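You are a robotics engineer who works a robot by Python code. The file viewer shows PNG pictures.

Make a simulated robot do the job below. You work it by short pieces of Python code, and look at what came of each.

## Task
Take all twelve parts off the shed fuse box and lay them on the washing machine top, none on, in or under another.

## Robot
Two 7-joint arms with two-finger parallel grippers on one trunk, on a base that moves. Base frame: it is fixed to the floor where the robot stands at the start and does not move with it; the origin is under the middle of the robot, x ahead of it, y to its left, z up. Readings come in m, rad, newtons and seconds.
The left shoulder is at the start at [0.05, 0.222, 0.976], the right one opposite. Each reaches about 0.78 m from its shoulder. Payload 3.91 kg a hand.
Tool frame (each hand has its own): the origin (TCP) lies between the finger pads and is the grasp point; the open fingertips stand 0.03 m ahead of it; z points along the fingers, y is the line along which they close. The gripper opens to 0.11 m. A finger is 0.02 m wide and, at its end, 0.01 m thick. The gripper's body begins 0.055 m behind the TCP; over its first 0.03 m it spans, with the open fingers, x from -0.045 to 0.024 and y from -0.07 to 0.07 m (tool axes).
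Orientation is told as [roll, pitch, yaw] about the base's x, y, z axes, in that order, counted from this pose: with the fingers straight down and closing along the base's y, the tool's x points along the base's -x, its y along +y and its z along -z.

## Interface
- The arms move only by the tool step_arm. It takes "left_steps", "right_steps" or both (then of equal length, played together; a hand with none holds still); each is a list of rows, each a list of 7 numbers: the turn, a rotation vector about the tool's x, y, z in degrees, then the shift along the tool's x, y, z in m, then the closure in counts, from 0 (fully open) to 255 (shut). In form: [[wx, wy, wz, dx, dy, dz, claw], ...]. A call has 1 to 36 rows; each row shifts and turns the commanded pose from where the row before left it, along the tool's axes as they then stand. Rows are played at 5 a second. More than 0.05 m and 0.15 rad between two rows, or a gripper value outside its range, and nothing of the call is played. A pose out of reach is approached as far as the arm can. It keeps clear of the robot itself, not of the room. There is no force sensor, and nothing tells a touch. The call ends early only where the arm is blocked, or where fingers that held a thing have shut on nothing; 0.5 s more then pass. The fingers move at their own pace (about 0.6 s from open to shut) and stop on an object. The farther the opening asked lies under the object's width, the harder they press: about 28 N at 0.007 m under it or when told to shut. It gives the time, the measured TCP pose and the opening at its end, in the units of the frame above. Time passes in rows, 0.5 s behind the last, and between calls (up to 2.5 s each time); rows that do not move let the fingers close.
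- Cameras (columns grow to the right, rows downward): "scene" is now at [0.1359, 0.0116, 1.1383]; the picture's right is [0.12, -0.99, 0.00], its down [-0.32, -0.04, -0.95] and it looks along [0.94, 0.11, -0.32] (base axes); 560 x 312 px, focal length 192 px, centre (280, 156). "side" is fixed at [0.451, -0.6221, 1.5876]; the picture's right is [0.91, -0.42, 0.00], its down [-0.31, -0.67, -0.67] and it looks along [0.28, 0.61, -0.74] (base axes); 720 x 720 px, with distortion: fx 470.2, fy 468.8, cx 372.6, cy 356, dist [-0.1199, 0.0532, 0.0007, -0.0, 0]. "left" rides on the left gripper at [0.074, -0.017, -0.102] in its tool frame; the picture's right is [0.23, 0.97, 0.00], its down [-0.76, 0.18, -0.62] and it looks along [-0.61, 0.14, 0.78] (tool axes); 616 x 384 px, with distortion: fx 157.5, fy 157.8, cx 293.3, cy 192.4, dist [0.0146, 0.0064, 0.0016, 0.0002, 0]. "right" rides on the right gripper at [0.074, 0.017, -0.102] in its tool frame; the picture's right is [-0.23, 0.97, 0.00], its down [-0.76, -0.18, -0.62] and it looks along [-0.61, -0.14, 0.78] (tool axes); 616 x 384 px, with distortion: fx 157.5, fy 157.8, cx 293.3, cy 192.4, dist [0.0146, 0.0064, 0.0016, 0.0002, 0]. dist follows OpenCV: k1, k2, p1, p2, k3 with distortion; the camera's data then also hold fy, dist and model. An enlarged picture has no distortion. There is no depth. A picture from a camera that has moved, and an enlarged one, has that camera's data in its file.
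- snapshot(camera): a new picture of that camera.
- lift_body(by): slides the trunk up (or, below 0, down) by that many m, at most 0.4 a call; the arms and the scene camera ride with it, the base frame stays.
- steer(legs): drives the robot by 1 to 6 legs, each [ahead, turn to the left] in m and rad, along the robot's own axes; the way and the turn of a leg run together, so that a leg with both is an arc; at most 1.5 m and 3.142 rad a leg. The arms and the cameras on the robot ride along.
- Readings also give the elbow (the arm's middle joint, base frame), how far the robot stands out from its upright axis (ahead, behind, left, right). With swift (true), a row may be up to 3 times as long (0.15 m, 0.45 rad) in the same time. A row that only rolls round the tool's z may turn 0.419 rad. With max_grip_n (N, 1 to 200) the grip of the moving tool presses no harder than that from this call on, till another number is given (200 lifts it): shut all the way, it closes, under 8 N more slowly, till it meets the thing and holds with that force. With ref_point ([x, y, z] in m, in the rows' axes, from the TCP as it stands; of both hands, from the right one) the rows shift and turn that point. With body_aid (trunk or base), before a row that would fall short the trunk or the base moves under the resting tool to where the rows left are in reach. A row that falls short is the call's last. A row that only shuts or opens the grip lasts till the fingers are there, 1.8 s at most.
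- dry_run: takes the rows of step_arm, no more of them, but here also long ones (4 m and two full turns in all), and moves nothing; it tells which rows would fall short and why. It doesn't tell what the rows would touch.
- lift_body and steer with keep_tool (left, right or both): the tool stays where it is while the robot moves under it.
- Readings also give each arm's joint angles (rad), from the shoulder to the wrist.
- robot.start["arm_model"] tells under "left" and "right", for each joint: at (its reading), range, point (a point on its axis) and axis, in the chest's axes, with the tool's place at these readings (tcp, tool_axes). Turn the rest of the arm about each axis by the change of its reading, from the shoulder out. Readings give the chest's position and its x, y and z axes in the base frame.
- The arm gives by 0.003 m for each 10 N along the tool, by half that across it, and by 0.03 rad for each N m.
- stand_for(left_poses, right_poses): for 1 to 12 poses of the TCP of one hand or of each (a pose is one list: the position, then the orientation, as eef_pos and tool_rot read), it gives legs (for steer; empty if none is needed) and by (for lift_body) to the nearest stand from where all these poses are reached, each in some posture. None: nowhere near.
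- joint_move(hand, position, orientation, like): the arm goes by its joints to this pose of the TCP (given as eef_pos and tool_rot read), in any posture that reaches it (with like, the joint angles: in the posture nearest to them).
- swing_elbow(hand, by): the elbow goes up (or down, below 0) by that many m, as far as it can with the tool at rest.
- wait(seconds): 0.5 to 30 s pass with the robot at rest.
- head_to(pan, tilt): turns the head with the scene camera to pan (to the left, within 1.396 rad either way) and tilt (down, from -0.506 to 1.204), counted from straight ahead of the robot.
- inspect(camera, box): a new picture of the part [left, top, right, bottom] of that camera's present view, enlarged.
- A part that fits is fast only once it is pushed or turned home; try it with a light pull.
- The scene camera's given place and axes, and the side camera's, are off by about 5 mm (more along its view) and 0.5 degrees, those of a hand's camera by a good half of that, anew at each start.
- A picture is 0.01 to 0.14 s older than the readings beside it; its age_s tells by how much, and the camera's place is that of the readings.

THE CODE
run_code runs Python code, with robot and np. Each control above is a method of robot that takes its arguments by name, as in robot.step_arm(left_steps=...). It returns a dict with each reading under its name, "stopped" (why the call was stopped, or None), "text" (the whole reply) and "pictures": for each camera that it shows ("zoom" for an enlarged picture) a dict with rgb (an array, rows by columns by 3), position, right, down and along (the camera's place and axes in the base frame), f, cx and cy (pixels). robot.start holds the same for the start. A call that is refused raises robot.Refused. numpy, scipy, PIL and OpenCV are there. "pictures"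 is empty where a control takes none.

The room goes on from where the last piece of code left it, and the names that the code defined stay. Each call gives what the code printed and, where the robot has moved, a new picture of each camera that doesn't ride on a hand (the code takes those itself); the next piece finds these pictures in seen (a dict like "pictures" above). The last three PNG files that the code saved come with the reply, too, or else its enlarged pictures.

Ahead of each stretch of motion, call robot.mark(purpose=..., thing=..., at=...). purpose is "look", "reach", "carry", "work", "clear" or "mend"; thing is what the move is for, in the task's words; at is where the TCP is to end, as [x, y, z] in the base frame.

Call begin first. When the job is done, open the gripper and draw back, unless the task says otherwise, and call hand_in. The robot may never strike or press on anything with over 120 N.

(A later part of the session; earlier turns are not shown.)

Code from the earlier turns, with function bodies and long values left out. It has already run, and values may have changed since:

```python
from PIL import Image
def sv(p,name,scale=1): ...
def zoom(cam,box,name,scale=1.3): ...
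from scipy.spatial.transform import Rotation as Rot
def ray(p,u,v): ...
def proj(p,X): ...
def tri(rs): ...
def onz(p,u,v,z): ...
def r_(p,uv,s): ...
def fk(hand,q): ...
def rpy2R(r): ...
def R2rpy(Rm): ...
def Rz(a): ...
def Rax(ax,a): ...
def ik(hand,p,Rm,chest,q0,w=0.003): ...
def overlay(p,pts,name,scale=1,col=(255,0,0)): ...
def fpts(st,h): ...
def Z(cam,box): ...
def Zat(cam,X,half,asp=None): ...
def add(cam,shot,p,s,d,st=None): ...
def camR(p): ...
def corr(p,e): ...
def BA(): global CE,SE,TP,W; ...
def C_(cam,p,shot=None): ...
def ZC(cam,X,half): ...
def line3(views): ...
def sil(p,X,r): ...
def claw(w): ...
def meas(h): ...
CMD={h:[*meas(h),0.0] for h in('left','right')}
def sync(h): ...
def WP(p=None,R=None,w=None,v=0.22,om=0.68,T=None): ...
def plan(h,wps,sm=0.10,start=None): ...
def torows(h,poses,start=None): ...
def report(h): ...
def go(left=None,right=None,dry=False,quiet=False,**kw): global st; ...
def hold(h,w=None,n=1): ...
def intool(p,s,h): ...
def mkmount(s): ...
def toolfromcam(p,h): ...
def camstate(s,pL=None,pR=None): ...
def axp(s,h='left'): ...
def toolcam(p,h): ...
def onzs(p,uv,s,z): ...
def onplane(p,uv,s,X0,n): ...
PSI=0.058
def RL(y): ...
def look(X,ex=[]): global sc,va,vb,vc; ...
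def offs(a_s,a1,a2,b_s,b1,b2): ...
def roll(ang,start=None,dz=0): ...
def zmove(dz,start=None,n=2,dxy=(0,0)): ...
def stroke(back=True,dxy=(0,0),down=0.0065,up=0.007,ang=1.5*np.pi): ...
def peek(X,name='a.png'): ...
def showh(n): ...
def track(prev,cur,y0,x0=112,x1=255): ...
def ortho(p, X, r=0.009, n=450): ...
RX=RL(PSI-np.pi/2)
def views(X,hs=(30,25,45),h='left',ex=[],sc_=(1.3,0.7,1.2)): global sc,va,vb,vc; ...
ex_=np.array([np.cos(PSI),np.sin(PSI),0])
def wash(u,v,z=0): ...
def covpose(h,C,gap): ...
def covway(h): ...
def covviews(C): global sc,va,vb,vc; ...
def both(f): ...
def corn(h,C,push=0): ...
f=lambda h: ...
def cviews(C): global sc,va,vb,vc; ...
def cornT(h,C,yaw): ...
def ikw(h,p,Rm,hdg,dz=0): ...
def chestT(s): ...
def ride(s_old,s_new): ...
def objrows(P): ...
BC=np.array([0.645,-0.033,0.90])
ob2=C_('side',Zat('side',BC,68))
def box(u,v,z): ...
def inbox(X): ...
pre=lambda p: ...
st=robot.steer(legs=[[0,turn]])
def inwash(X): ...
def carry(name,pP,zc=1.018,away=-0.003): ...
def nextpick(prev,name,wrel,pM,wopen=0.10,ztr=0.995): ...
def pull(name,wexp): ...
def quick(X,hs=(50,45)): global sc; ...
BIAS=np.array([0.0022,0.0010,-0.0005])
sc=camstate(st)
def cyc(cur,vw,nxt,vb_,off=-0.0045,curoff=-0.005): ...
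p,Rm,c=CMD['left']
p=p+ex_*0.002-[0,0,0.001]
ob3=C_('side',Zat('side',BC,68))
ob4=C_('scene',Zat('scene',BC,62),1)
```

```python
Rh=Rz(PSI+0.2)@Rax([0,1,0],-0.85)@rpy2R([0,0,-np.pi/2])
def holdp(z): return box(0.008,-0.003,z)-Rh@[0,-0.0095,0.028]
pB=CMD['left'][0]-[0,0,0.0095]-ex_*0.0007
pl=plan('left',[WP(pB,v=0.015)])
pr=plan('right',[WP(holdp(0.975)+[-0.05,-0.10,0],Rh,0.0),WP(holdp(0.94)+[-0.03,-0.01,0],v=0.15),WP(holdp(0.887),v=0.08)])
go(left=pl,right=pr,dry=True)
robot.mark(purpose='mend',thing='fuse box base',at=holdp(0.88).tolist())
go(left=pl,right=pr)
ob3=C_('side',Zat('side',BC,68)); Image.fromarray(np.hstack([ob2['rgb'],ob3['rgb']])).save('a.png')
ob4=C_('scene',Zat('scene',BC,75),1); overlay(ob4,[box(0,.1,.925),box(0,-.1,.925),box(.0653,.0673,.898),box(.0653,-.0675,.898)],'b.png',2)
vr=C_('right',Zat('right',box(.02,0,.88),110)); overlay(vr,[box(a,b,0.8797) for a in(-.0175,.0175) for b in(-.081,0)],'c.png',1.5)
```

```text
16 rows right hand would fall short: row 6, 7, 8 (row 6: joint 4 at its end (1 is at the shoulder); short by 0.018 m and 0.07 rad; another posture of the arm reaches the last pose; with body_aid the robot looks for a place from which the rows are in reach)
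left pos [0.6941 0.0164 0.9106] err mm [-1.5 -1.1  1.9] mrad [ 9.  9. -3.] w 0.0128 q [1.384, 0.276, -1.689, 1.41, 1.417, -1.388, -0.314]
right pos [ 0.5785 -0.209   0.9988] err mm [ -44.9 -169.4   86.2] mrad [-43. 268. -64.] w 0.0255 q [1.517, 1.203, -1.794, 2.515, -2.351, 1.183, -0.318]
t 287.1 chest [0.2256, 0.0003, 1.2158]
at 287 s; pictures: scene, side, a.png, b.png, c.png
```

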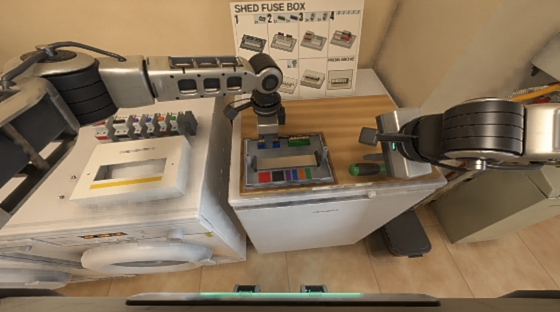

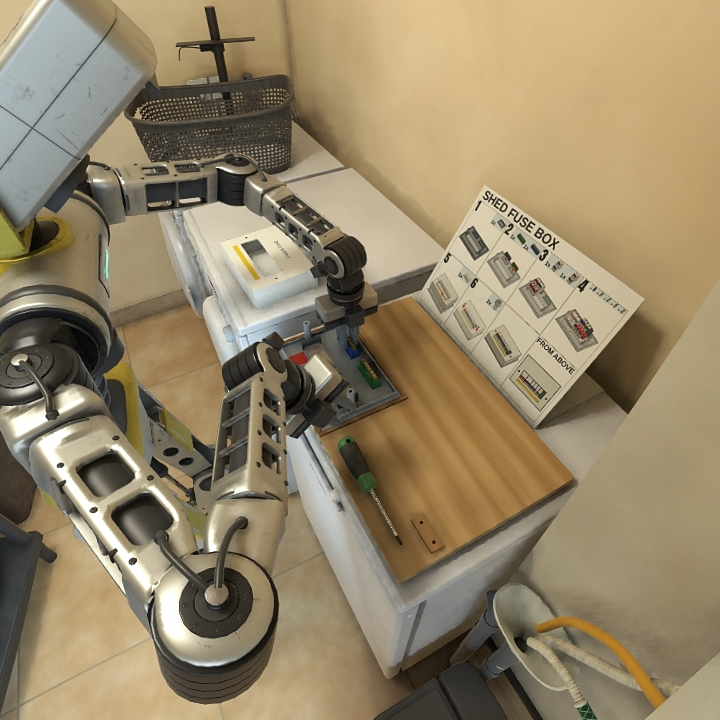

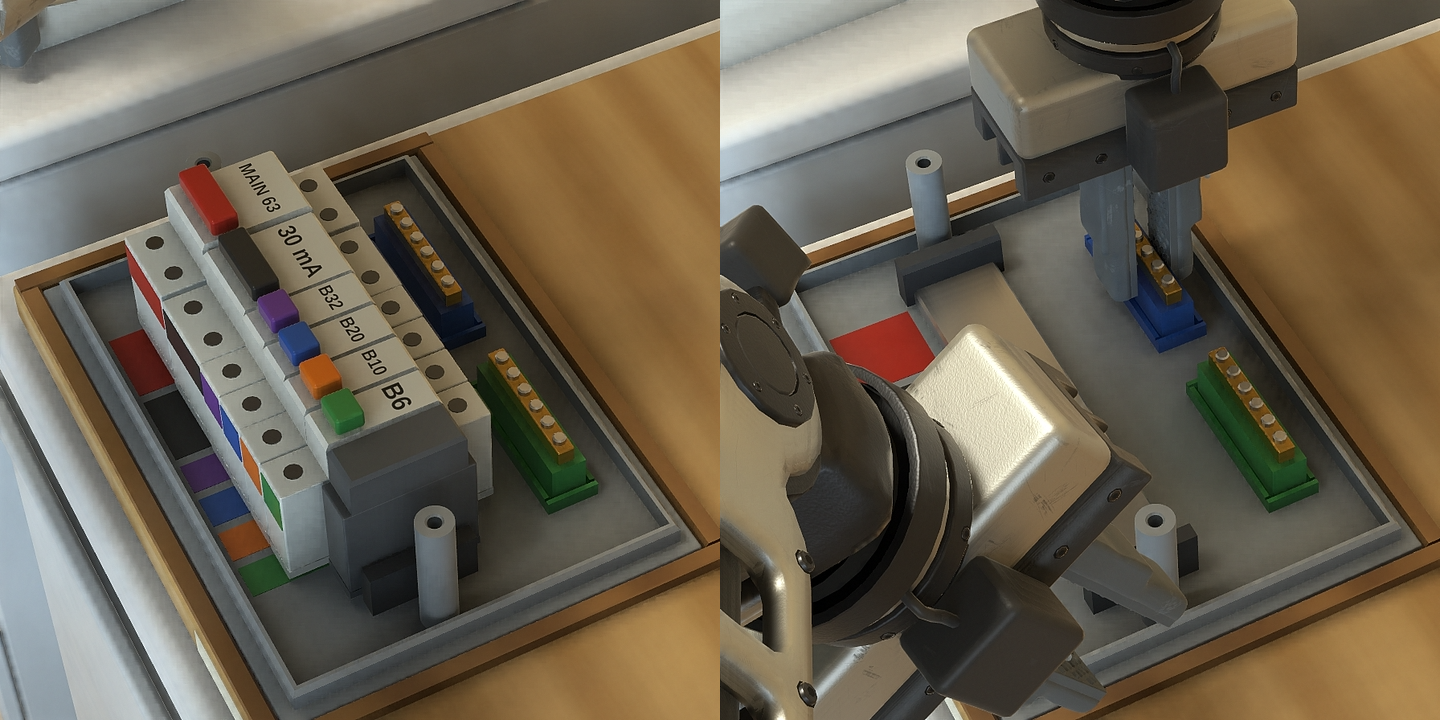

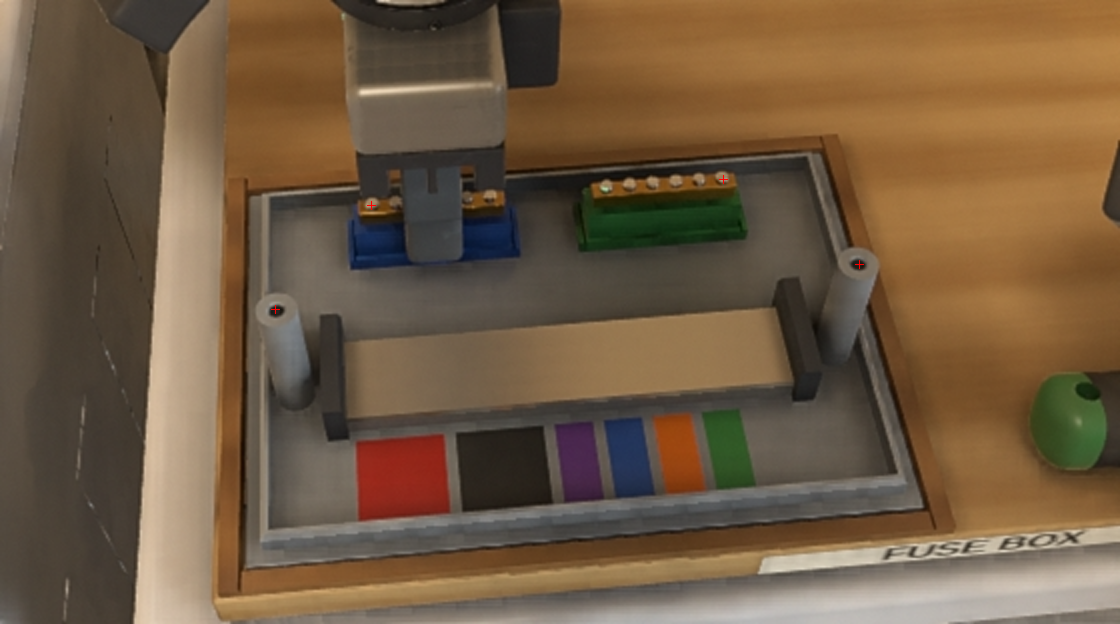

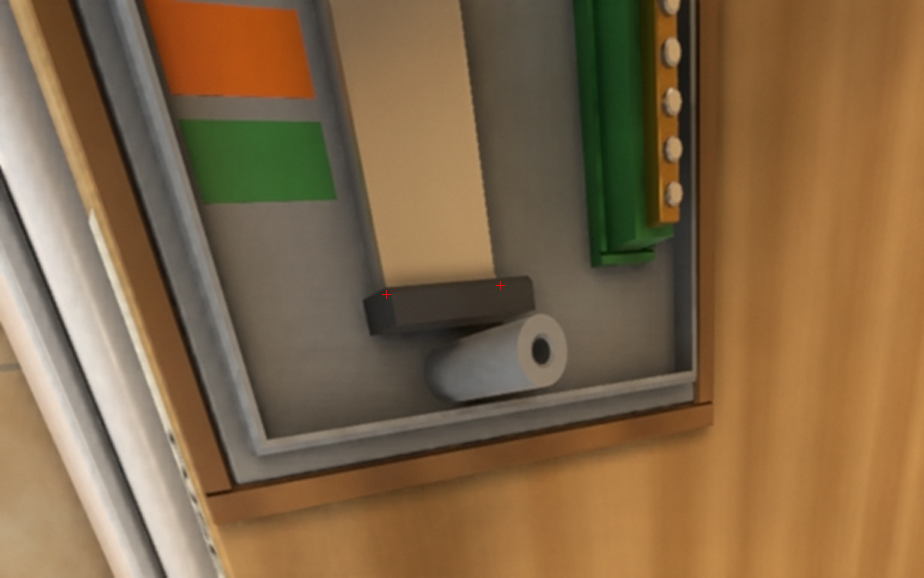

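```python
print(st['text'][:400])
sync('right'); CMD['right'][2]=claw(st['right_width'])
Rc=CMD['right'][1]; Rmid=Rot.from_rotvec(0.65*Rot.from_matrix(Rh@Rc.T).as_rotvec()).as_matrix()@Rc
pr=plan('right',[WP(holdp(0.955)+[-0.012,-0.025,0],Rmid,0.0,v=0.18),WP(holdp(0.92),Rh,v=0.1),WP(holdp(0.895),v=0.07)])
go(right=pr,dry=True)
```

```text
t: 287.1
left_eef_pos: [0.6941, 0.0164, 0.9106]
left_tool_rot: [-0.003, 0.011, -1.516]
left_width: 0.0128
left_joint angles: [1.384, 0.276, -1.689, 1.41, 1.417, -1.388, -0.314]
left_elbow: [0.5738, 0.2682, 1.1587]
right_eef_pos: [0.5785, -0.209, 0.9988]
right_tool_rot: [0.579, 0.018, -1.38]
right_width: 0.0255
right_joint angles: [1.517, 1.203, -1.794, 2.515, -2.351, 1.183, -0.318]
right_elbow: [0
10 rows every row is in reach
at 287 s; pictures: scene, side
```

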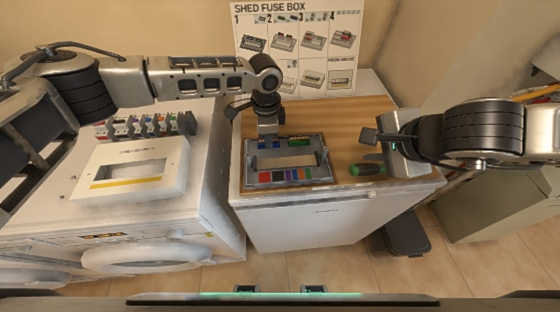

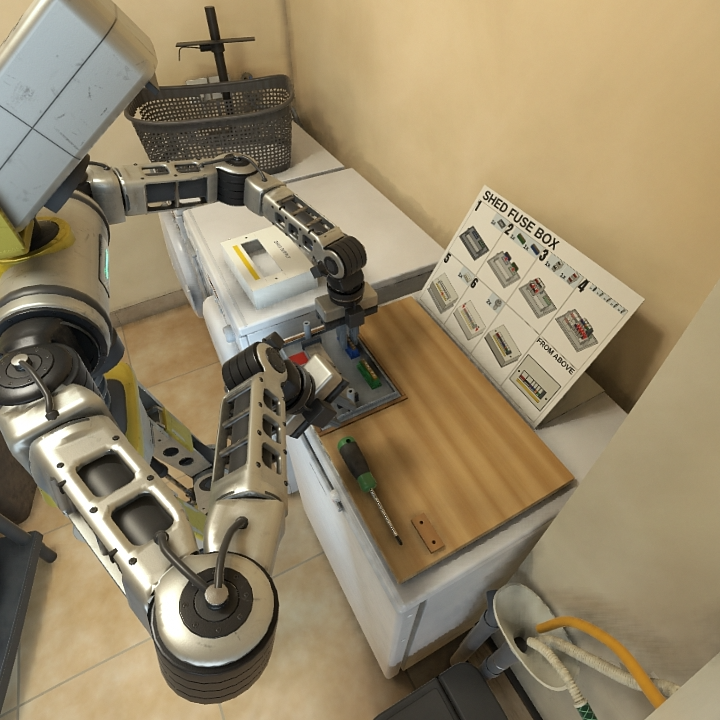

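```python
go(right=pr)
sc=camstate(st); print(inbox(sc['right_eef_pos']+rpy2R(sc['right_tool_rot'])@[0,-0.0095,0.028]))
ob3=C_('side',Zat('side',BC+[0,0,.04],85)); sv(ob3,'a.png',1.3)
vr=C_('right',Zat('right',box(.02,0,.89),110)); overlay(vr,[box(a,b,0.8797) for a in(-.0175,.0175) for b in(-.04,0,.04)],'c.png',1.5)
```

```text
right pos [ 0.6255 -0.041   0.9205] err mm [ 2.1 -1.4 -0.1] mrad [ 4.  3. -2.] w 0.0003 q [1.635, 0.26, -2.307, 2.15, -2.861, 1.25, 0.564]
t 289.5 chest [0.2269, -0.0007, 1.2157]
[ 10.   -4.6 895.7]
at 290 s; pictures: scene, side, a.png, c.png
```

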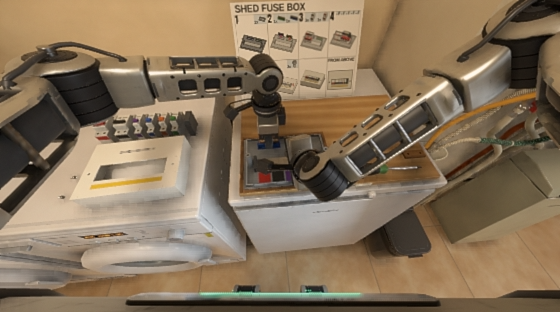

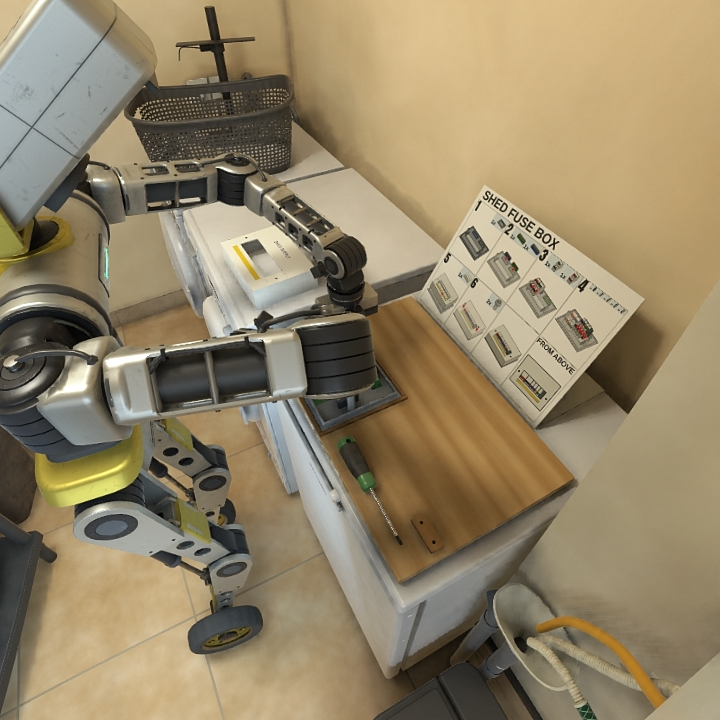

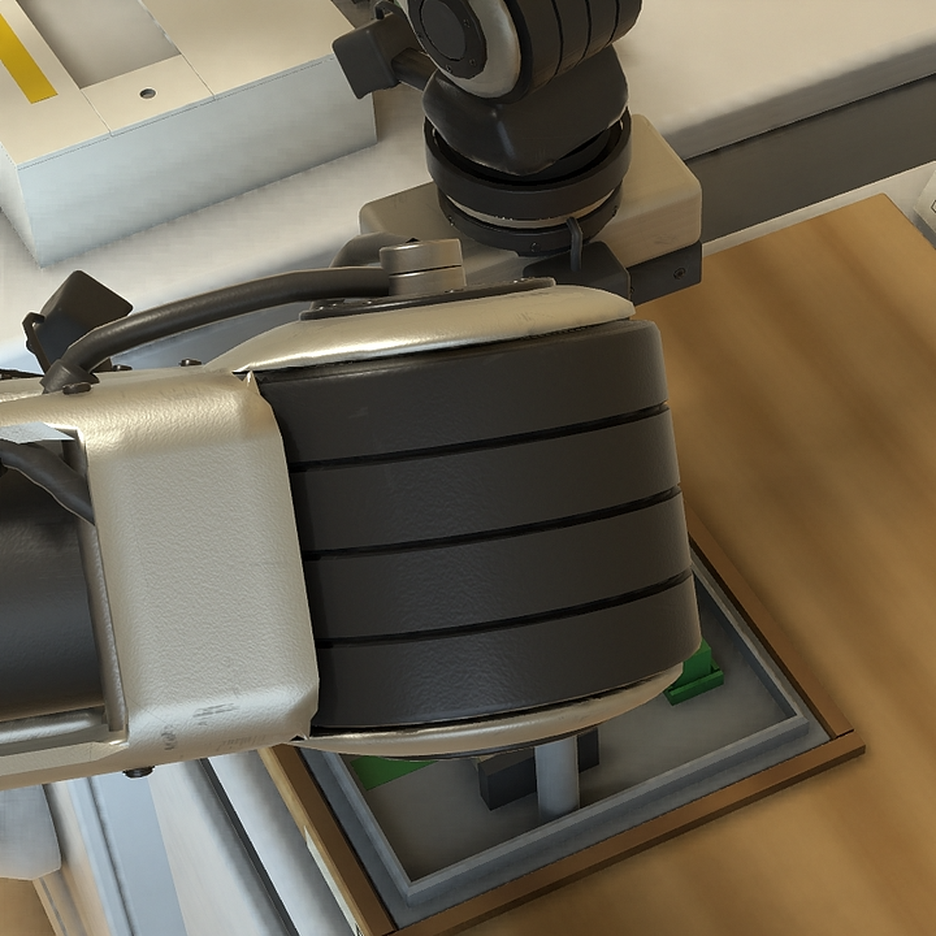

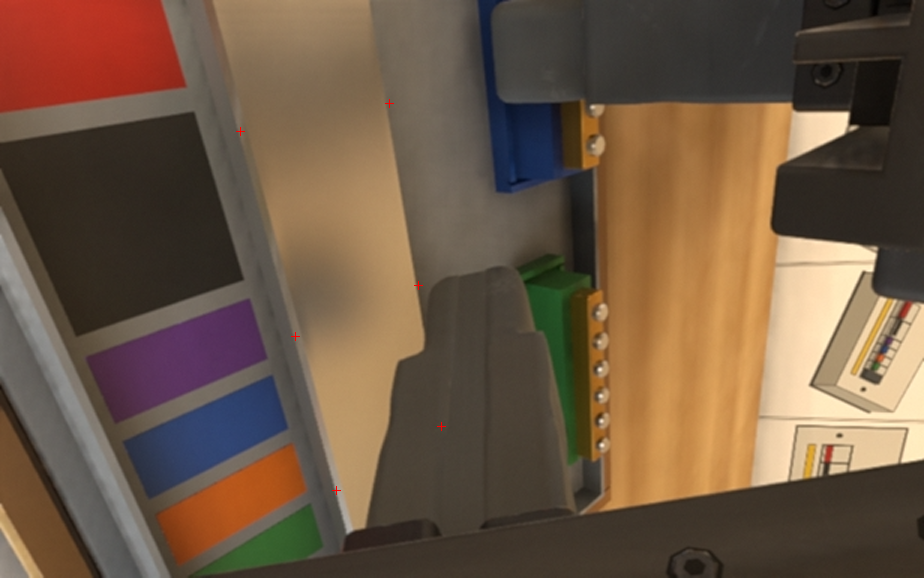

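```python
def ok(**k):
    n=max(map(len,k.values())); t=robot.dry_run(**{h+'_steps':torows(h,list(v)+[v[-1]]*(n-len(v))) for h,v in k.items()})['text']; assert t.startswith('every row'),t
pHold=holdp(0.873)-ex_*0.002
pr=plan('right',[WP(pHold,v=0.03)]); ok(right=pr)
robot.mark(purpose='work',thing='fuse box base',at=pHold.tolist())
go(right=pr)
p=CMD['left'][0]+[0,0,.015]
robot.mark(purpose='work',thing='blue terminal bar',at=p.tolist())
go(left=plan('left',[WP(p,v=0.02)])); report('right')
ob4=C_('scene',Zat('scene',box(.04,.04,.89),45),1); overlay(ob4,[box(0,.1,.925),box(.0653,.0673,.898)],'b.png',1.5)
vr=C_('right',Zat('right',box(.02,0.02,.89),110)); sv(vr,'c.png',1.5)
```

```text
right pos [ 0.623  -0.042   0.9041] err mm [ 1.6 -2.3  5.5] mrad [  7. -10.  -2.] w 0.0003 q [1.782, 0.007, -2.545, 2.114, -2.862, 1.187, 0.916]
t 291.0 chest [0.2252, -0.0003, 1.2179]
left pos [0.6938 0.0154 0.9262] err mm [-1.8 -2.1  2.5] mrad [ 8.  2. -0.] w 0.0128 q [1.403, 0.281, -1.674, 1.426, 1.428, -1.41, -0.307]
t 293.1 chest [0.2249, -0.0005, 1.2176]
right pos [ 0.6229 -0.042   0.904 ] err mm [ 1.5 -2.3  5.4] mrad [  6. -13.  -3.] w 0.0003 q [1.782, 0.005, -2.545, 2.114, -2.864, 1.189, 0.916]
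at 293 s; pictures: scene, side, b.png, c.png
```

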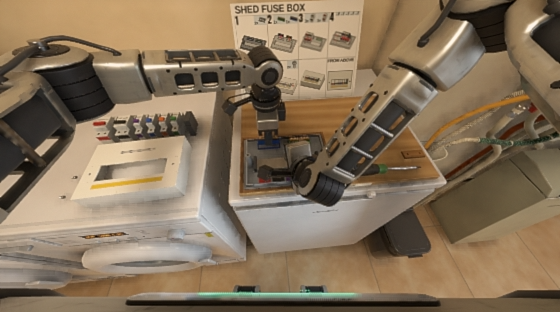

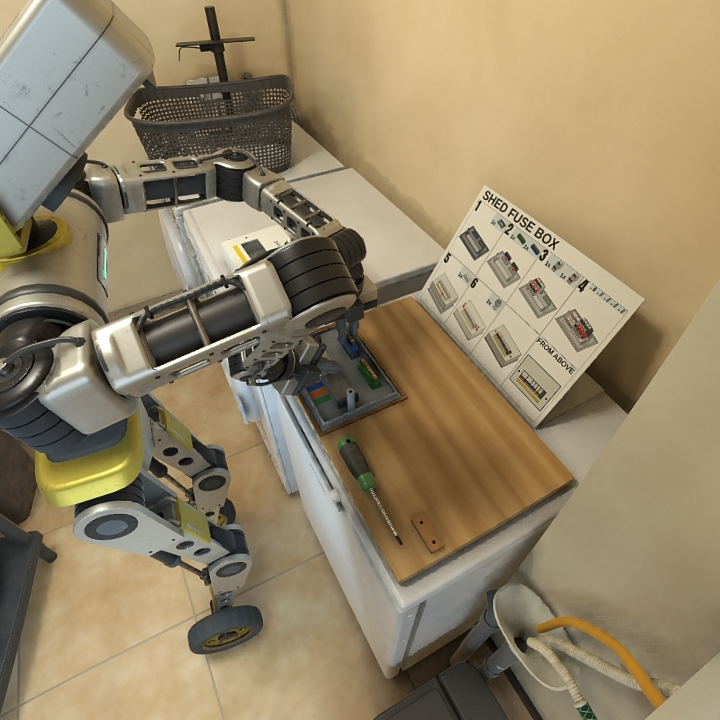

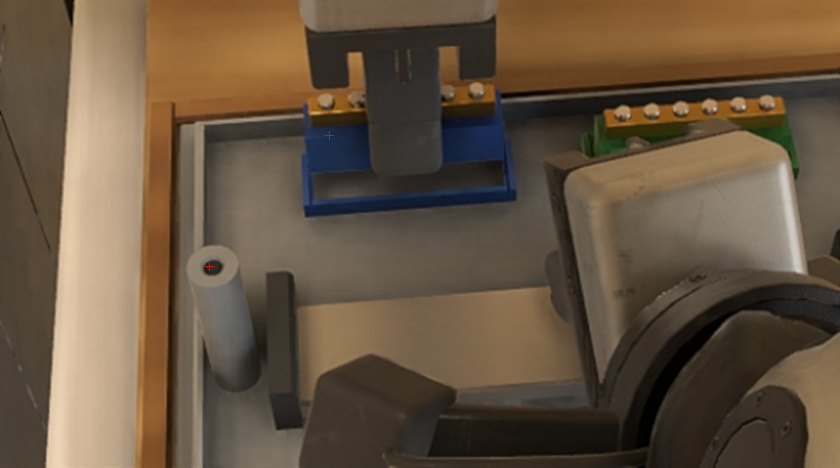

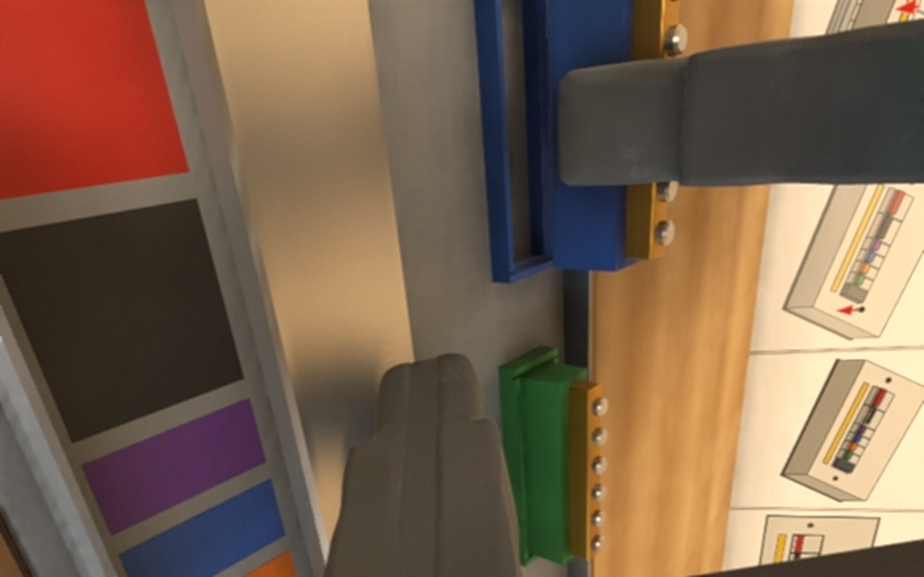

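```python
pP=wash(0.19,0.365,0.0370)+BIAS
ok(left=plan('left',[WP(CMD['left'][0]+[0,0,.06]),WP(pP+[0,0,.09]),WP(pP)]))
carry('blue terminal bar',pP,zc=0.988,away=0); assert st['left_width']>0.011
sv(Zat('side',wash(0.19,0.365,0.01),30),'a.png',0.8)
sv(Zat('left',wash(0.19,0.365,0.01),90),'b.png',1.2)
pGr=box(.0673,-.0435,0.9087)+BIAS
def boxpts(lo,hi): return np.array(np.meshgrid(*[np.linspace(a,b,12) for a,b in zip(lo,hi)])).reshape(3,-1).T
HB=np.r_[boxpts([-.025,-.055,-.115],[.025,.055,-.055]),boxpts([-.047,-.018,-.105],[-.025,.018,-.06]),boxpts([-.035,-.035,-.23],[.035,.035,-.115]),boxpts([.055,-.04,-.135],[.105,.04,-.085])]
tR,RR=meas('right')
from scipy.spatial import cKDTree
for dz in(0,.02,.05,.08): print(dz,cKDTree(HB@RR.T+tR).query(HB@RX.T+pGr+[0,0,dz])[0].min())
print(st['right_elbow'])
```

```text
left pos [0.6877 0.5706 0.8942] err mm [ 0.3 -1.2  6.2] mrad [ 8. -0. -0.] w 0.0128 q [1.265, 1.15, -1.621, 0.86, 1.684, -1.237, -1.778]
t 298.0 chest [0.2253, -0.0002, 1.2161]
0 0.022558170470810848
0.02 0.022582003577107705
0.05 0.03853053385611494
0.08 0.061154143525137344
[0.5623, -0.2266, 1.2603]
at 298 s; pictures: scene, side, a.png, b.png
```

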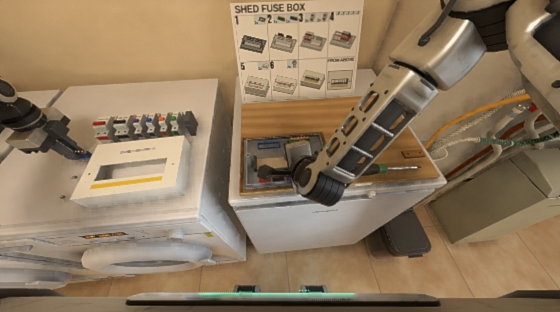

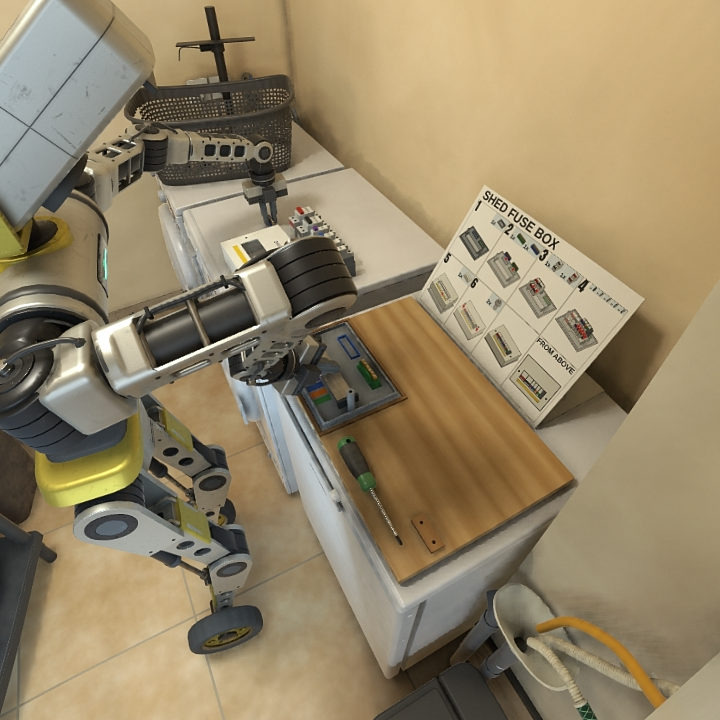

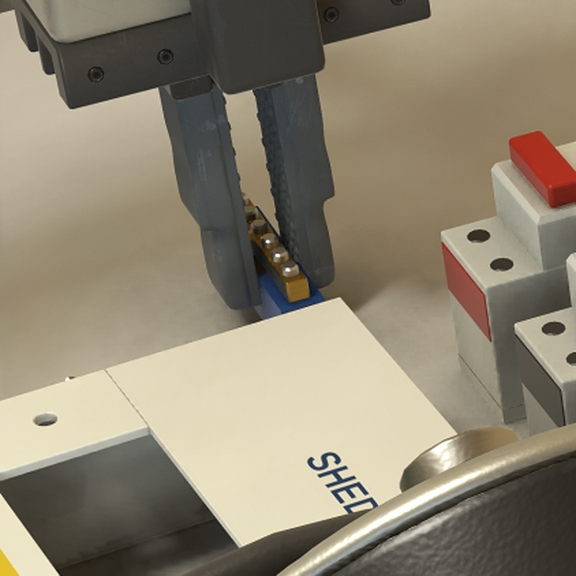

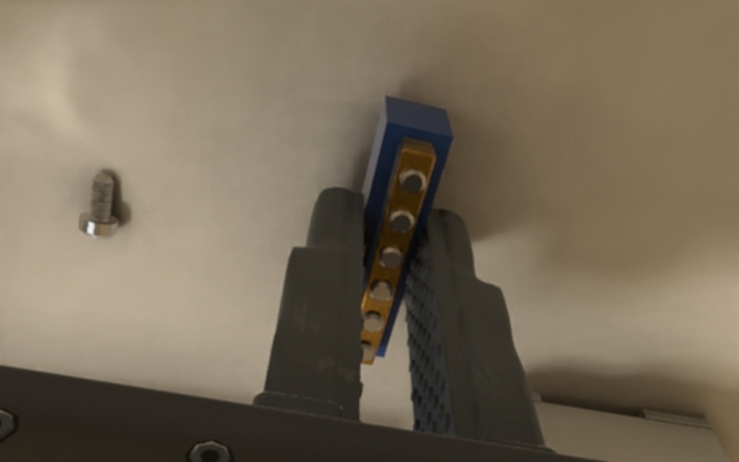

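```python
pGr=box(.0668,-.0435,0.9080)+BIAS
p=CMD['left'][0]; ok(left=plan('left',[WP(np.r_[p[:2],.98]),WP(np.r_[pGr[:2],.98]),WP(pGr)]))
nextpick('blue terminal bar','green terminal bar',0.028,pGr,wopen=0.028,ztr=0.98)
e=inbox(camstate(st)['left_eef_pos']); print(e)
sv(Zat('left',box(.0653,-.045,0.888),60),'a.png',1.2)
sv(Zat('right',box(.04,-.03,.89),80),'b.png',1.5)
```

```text
left pos [ 0.6972 -0.0727  0.9104] err mm [-3.8 -0.8  2.9] mrad [ 9.  4. -3.] w 0.0281 q [1.374, -0.024, -1.689, 1.1, 1.438, -1.391, -0.323]
t 303.6 chest [0.2252, -0.0002, 1.2162]
[ 65.1 -43.9 910.4]
at 304 s; pictures: scene, side, a.png, b.png
```

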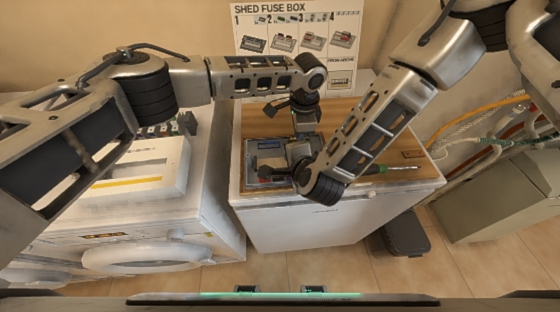

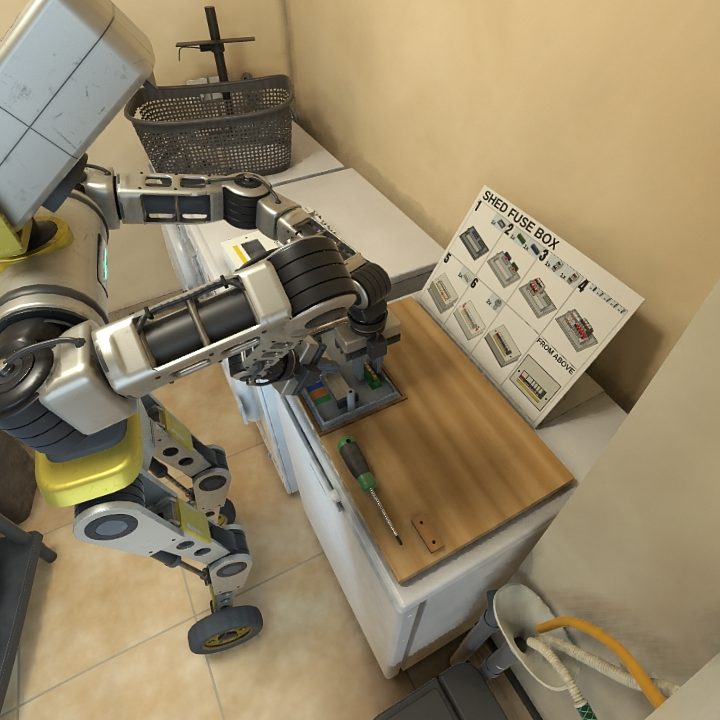

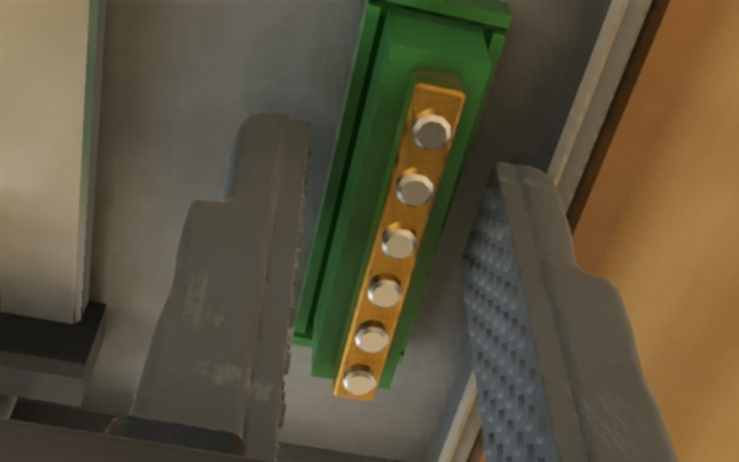

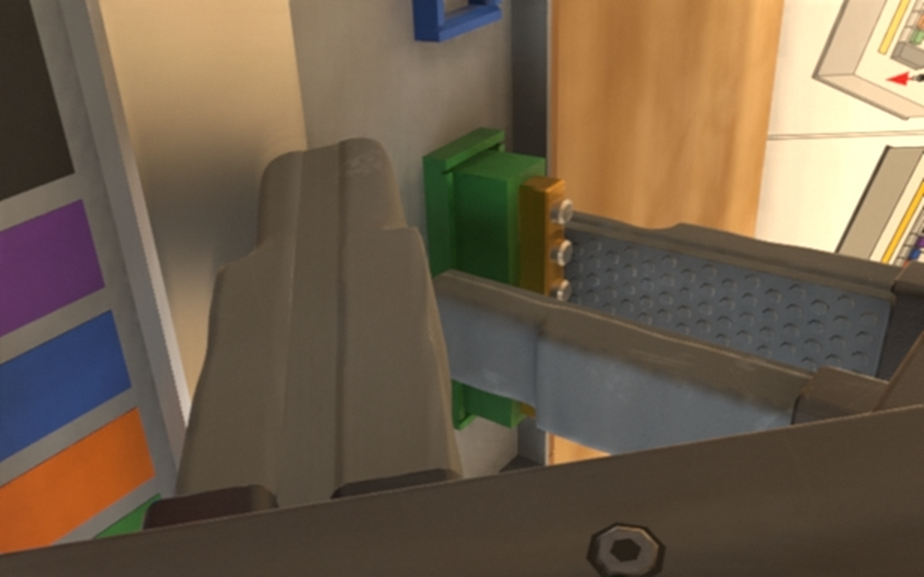

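```python
go(left=hold('left',0)); assert abs(st['left_width']-0.0135)<0.003
p=CMD['left'][0]+[0,0,.015]
robot.mark(purpose='work',thing='green terminal bar',at=p.tolist())
go(left=plan('left',[WP(p,v=0.02)])); report('right')
sv(Zat('side',box(.04,-.045,0.888),45),'a.png',0.9)
sv(Zat('right',box(.04,-.03,.89),80),'b.png',1.2)
pP=wash(0.095,0.435,0.0382)+BIAS; d=pP-p; d[2]=0; d/=np.linalg.norm(d)
pl=plan('left',[WP(np.r_[p[:2]+[0.008,0],0.985],v=0.11),WP([0.69,0.08,0.985]),WP(np.r_[(pP-d*0.04)[:2],0.97],v=0.23),WP(pP+[0,0,.05],v=0.16),WP(pP+[0,0,.012],v=0.12),WP(pP,v=0.03)])
pE=np.array([0.58,-0.25,1.03])
pr=plan('right',[WP(T=1.2),WP(holdp(0.91),v=0.05),WP(holdp(0.96)+[-0.012,-0.025,0],Rmid,v=0.1),WP(pE,Rz(PSI+0.1)@Rax([0,1,0],-0.25)@rpy2R([0,0,-np.pi/2]),0.11,v=0.16)])
go(left=pl,right=pr,dry=True)
```

```text
left pos [ 0.6977 -0.0727  0.9104] err mm [-3.3 -0.8  2.9] mrad [10. -4. -3.] w 0.0128 q [1.374, -0.024, -1.691, 1.101, 1.435, -1.389, -0.321]
t 304.2 chest [0.2254, -0.0002, 1.2162]
left pos [ 0.6993 -0.0743  0.9234] err mm [-1.7 -2.4  0.9] mrad [ 9. -1. -1.] w 0.0128 q [1.395, -0.023, -1.672, 1.11, 1.447, -1.415, -0.319]
t 306.3 chest [0.2254, -0.0003, 1.2162]
right pos [ 0.6229 -0.042   0.904 ] err mm [ 1.5 -2.3  5.4] mrad [  6. -13.  -3.] w 0.0003 q [1.784, 0.007, -2.543, 2.115, -2.861, 1.189, 0.916]
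25 rows every row is in reach
at 306 s; pictures: scene, side, a.png, b.png
```

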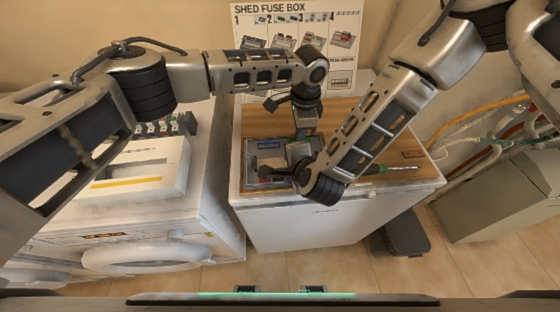

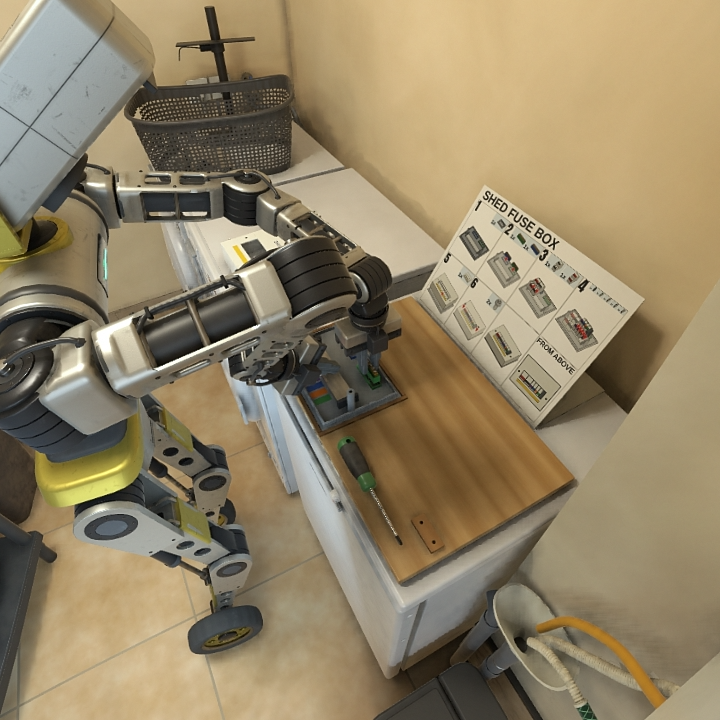

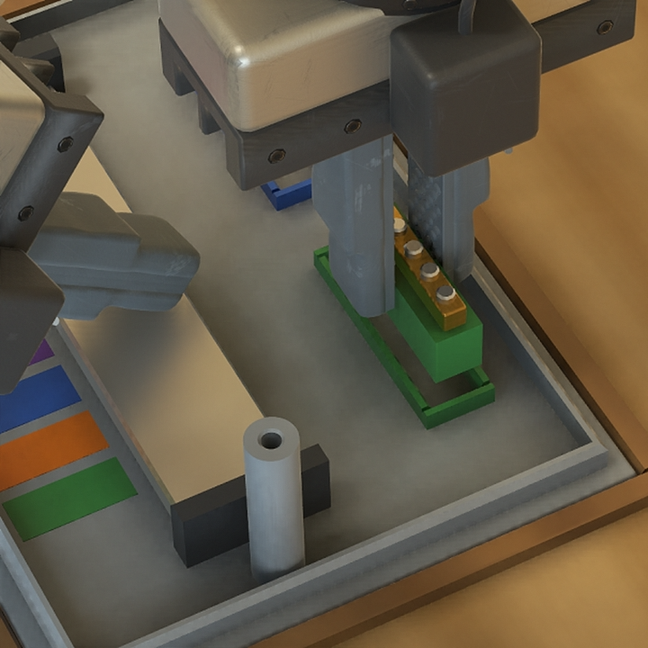

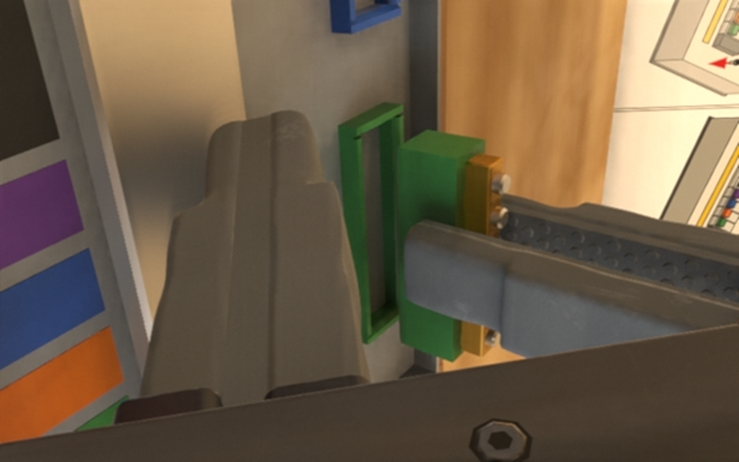

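```python
robot.mark(purpose='carry',thing='green terminal bar',at=pP.tolist())
go(left=pl,right=pr); assert st['left_width']>0.011
sv(Zat('side',wash(0.095,0.42,0.01),30),'a.png',0.8)
sv(Zat('left',wash(0.095,0.435,0.01),90),'b.png',1.2)
```

```text
left pos [0.5886 0.6347 0.8937] err mm [ 0.1 -1.5  4.5] mrad [ 8.  3. -3.] w 0.0128 q [1.278, 1.438, -1.747, 1.026, 1.782, -1.15, -1.925]
right pos [ 0.5811 -0.2532  1.0299] err mm [ 1.1 -3.2 -0.1] mrad [6. 6. 5.] w 0.11 q [2.087, 1.161, -2.162, 2.313, -1.693, 1.199, -0.634]
t 312.2 chest [0.2274, -0.0002, 1.2166]
at 312 s; pictures: scene, side, a.png, b.png
```

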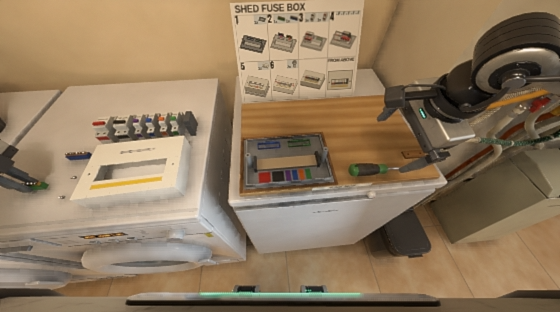

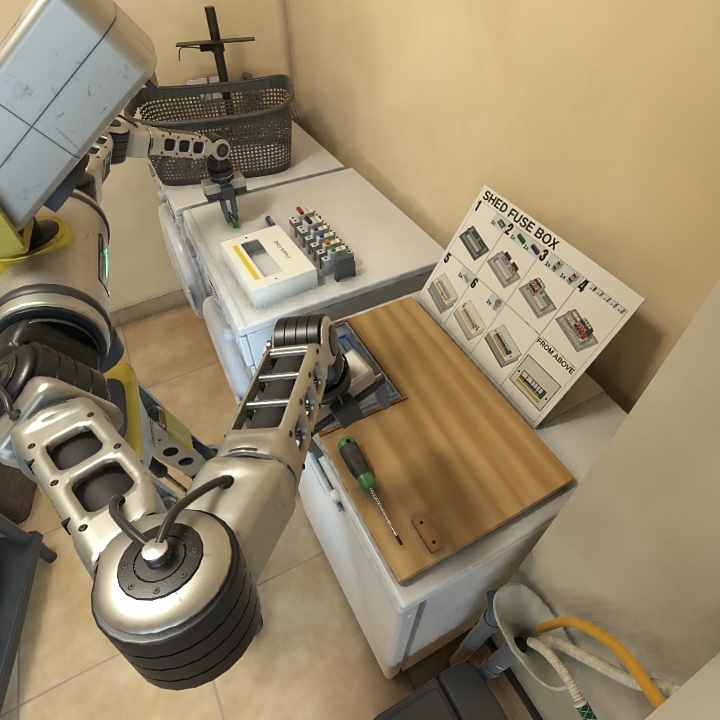

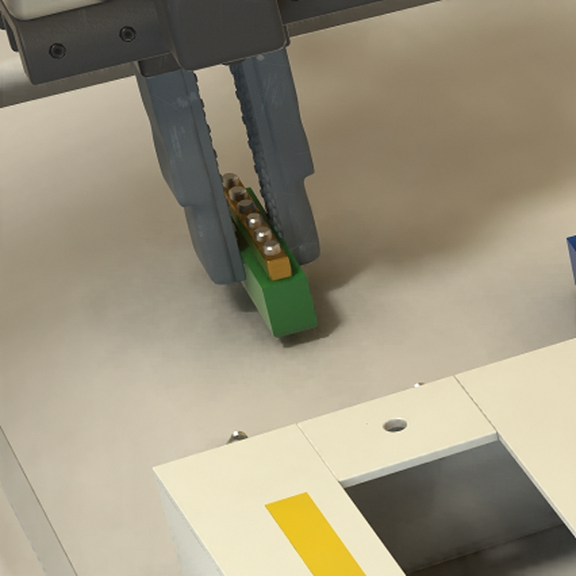

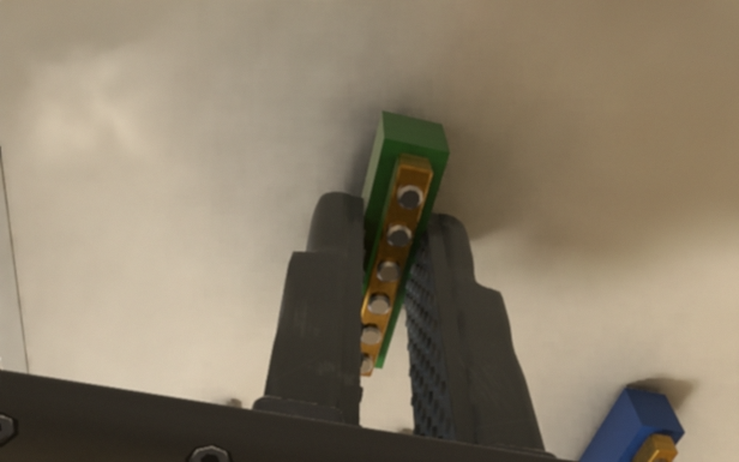

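```python
p=CMD['left'][0]; pF=np.array([0.52,0.60,1.07])
robot.mark(purpose='clear',thing='green terminal bar',at=pF.tolist())
go(left=hold('left',0.03),quiet=True)
pl=plan('left',[WP(p+[0,0,.05],w=0.04,v=0.1),WP(pF,w=0.11,v=0.18)]); ok(left=pl); go(left=pl)
sv(Zat('scene',wash(.17,.25,0.02),100),'a.png',2.5)
sv(Zat('side',wash(.17,.22,0.02),90),'b.png',1.5)
overlay(C_('scene',Zat('scene',[0.62,-0.17,0.88],115),1),[box(0,.1,.925),box(0,-.1,.925),W['tip'],W['hole'],W['h1']],'c.png',2.5)
```

```text
left pos [0.5196 0.5992 1.0747] err mm [-0.4 -0.8  4.7] mrad [ 4.  3. -5.] w 0.1101 q [1.611, 1.808, -1.44, 1.548, 1.552, -1.738, -1.738]
t 315.0 chest [0.2275, -0.0003, 1.2164]
at 315 s; pictures: scene, side, a.png, b.png, c.png
```

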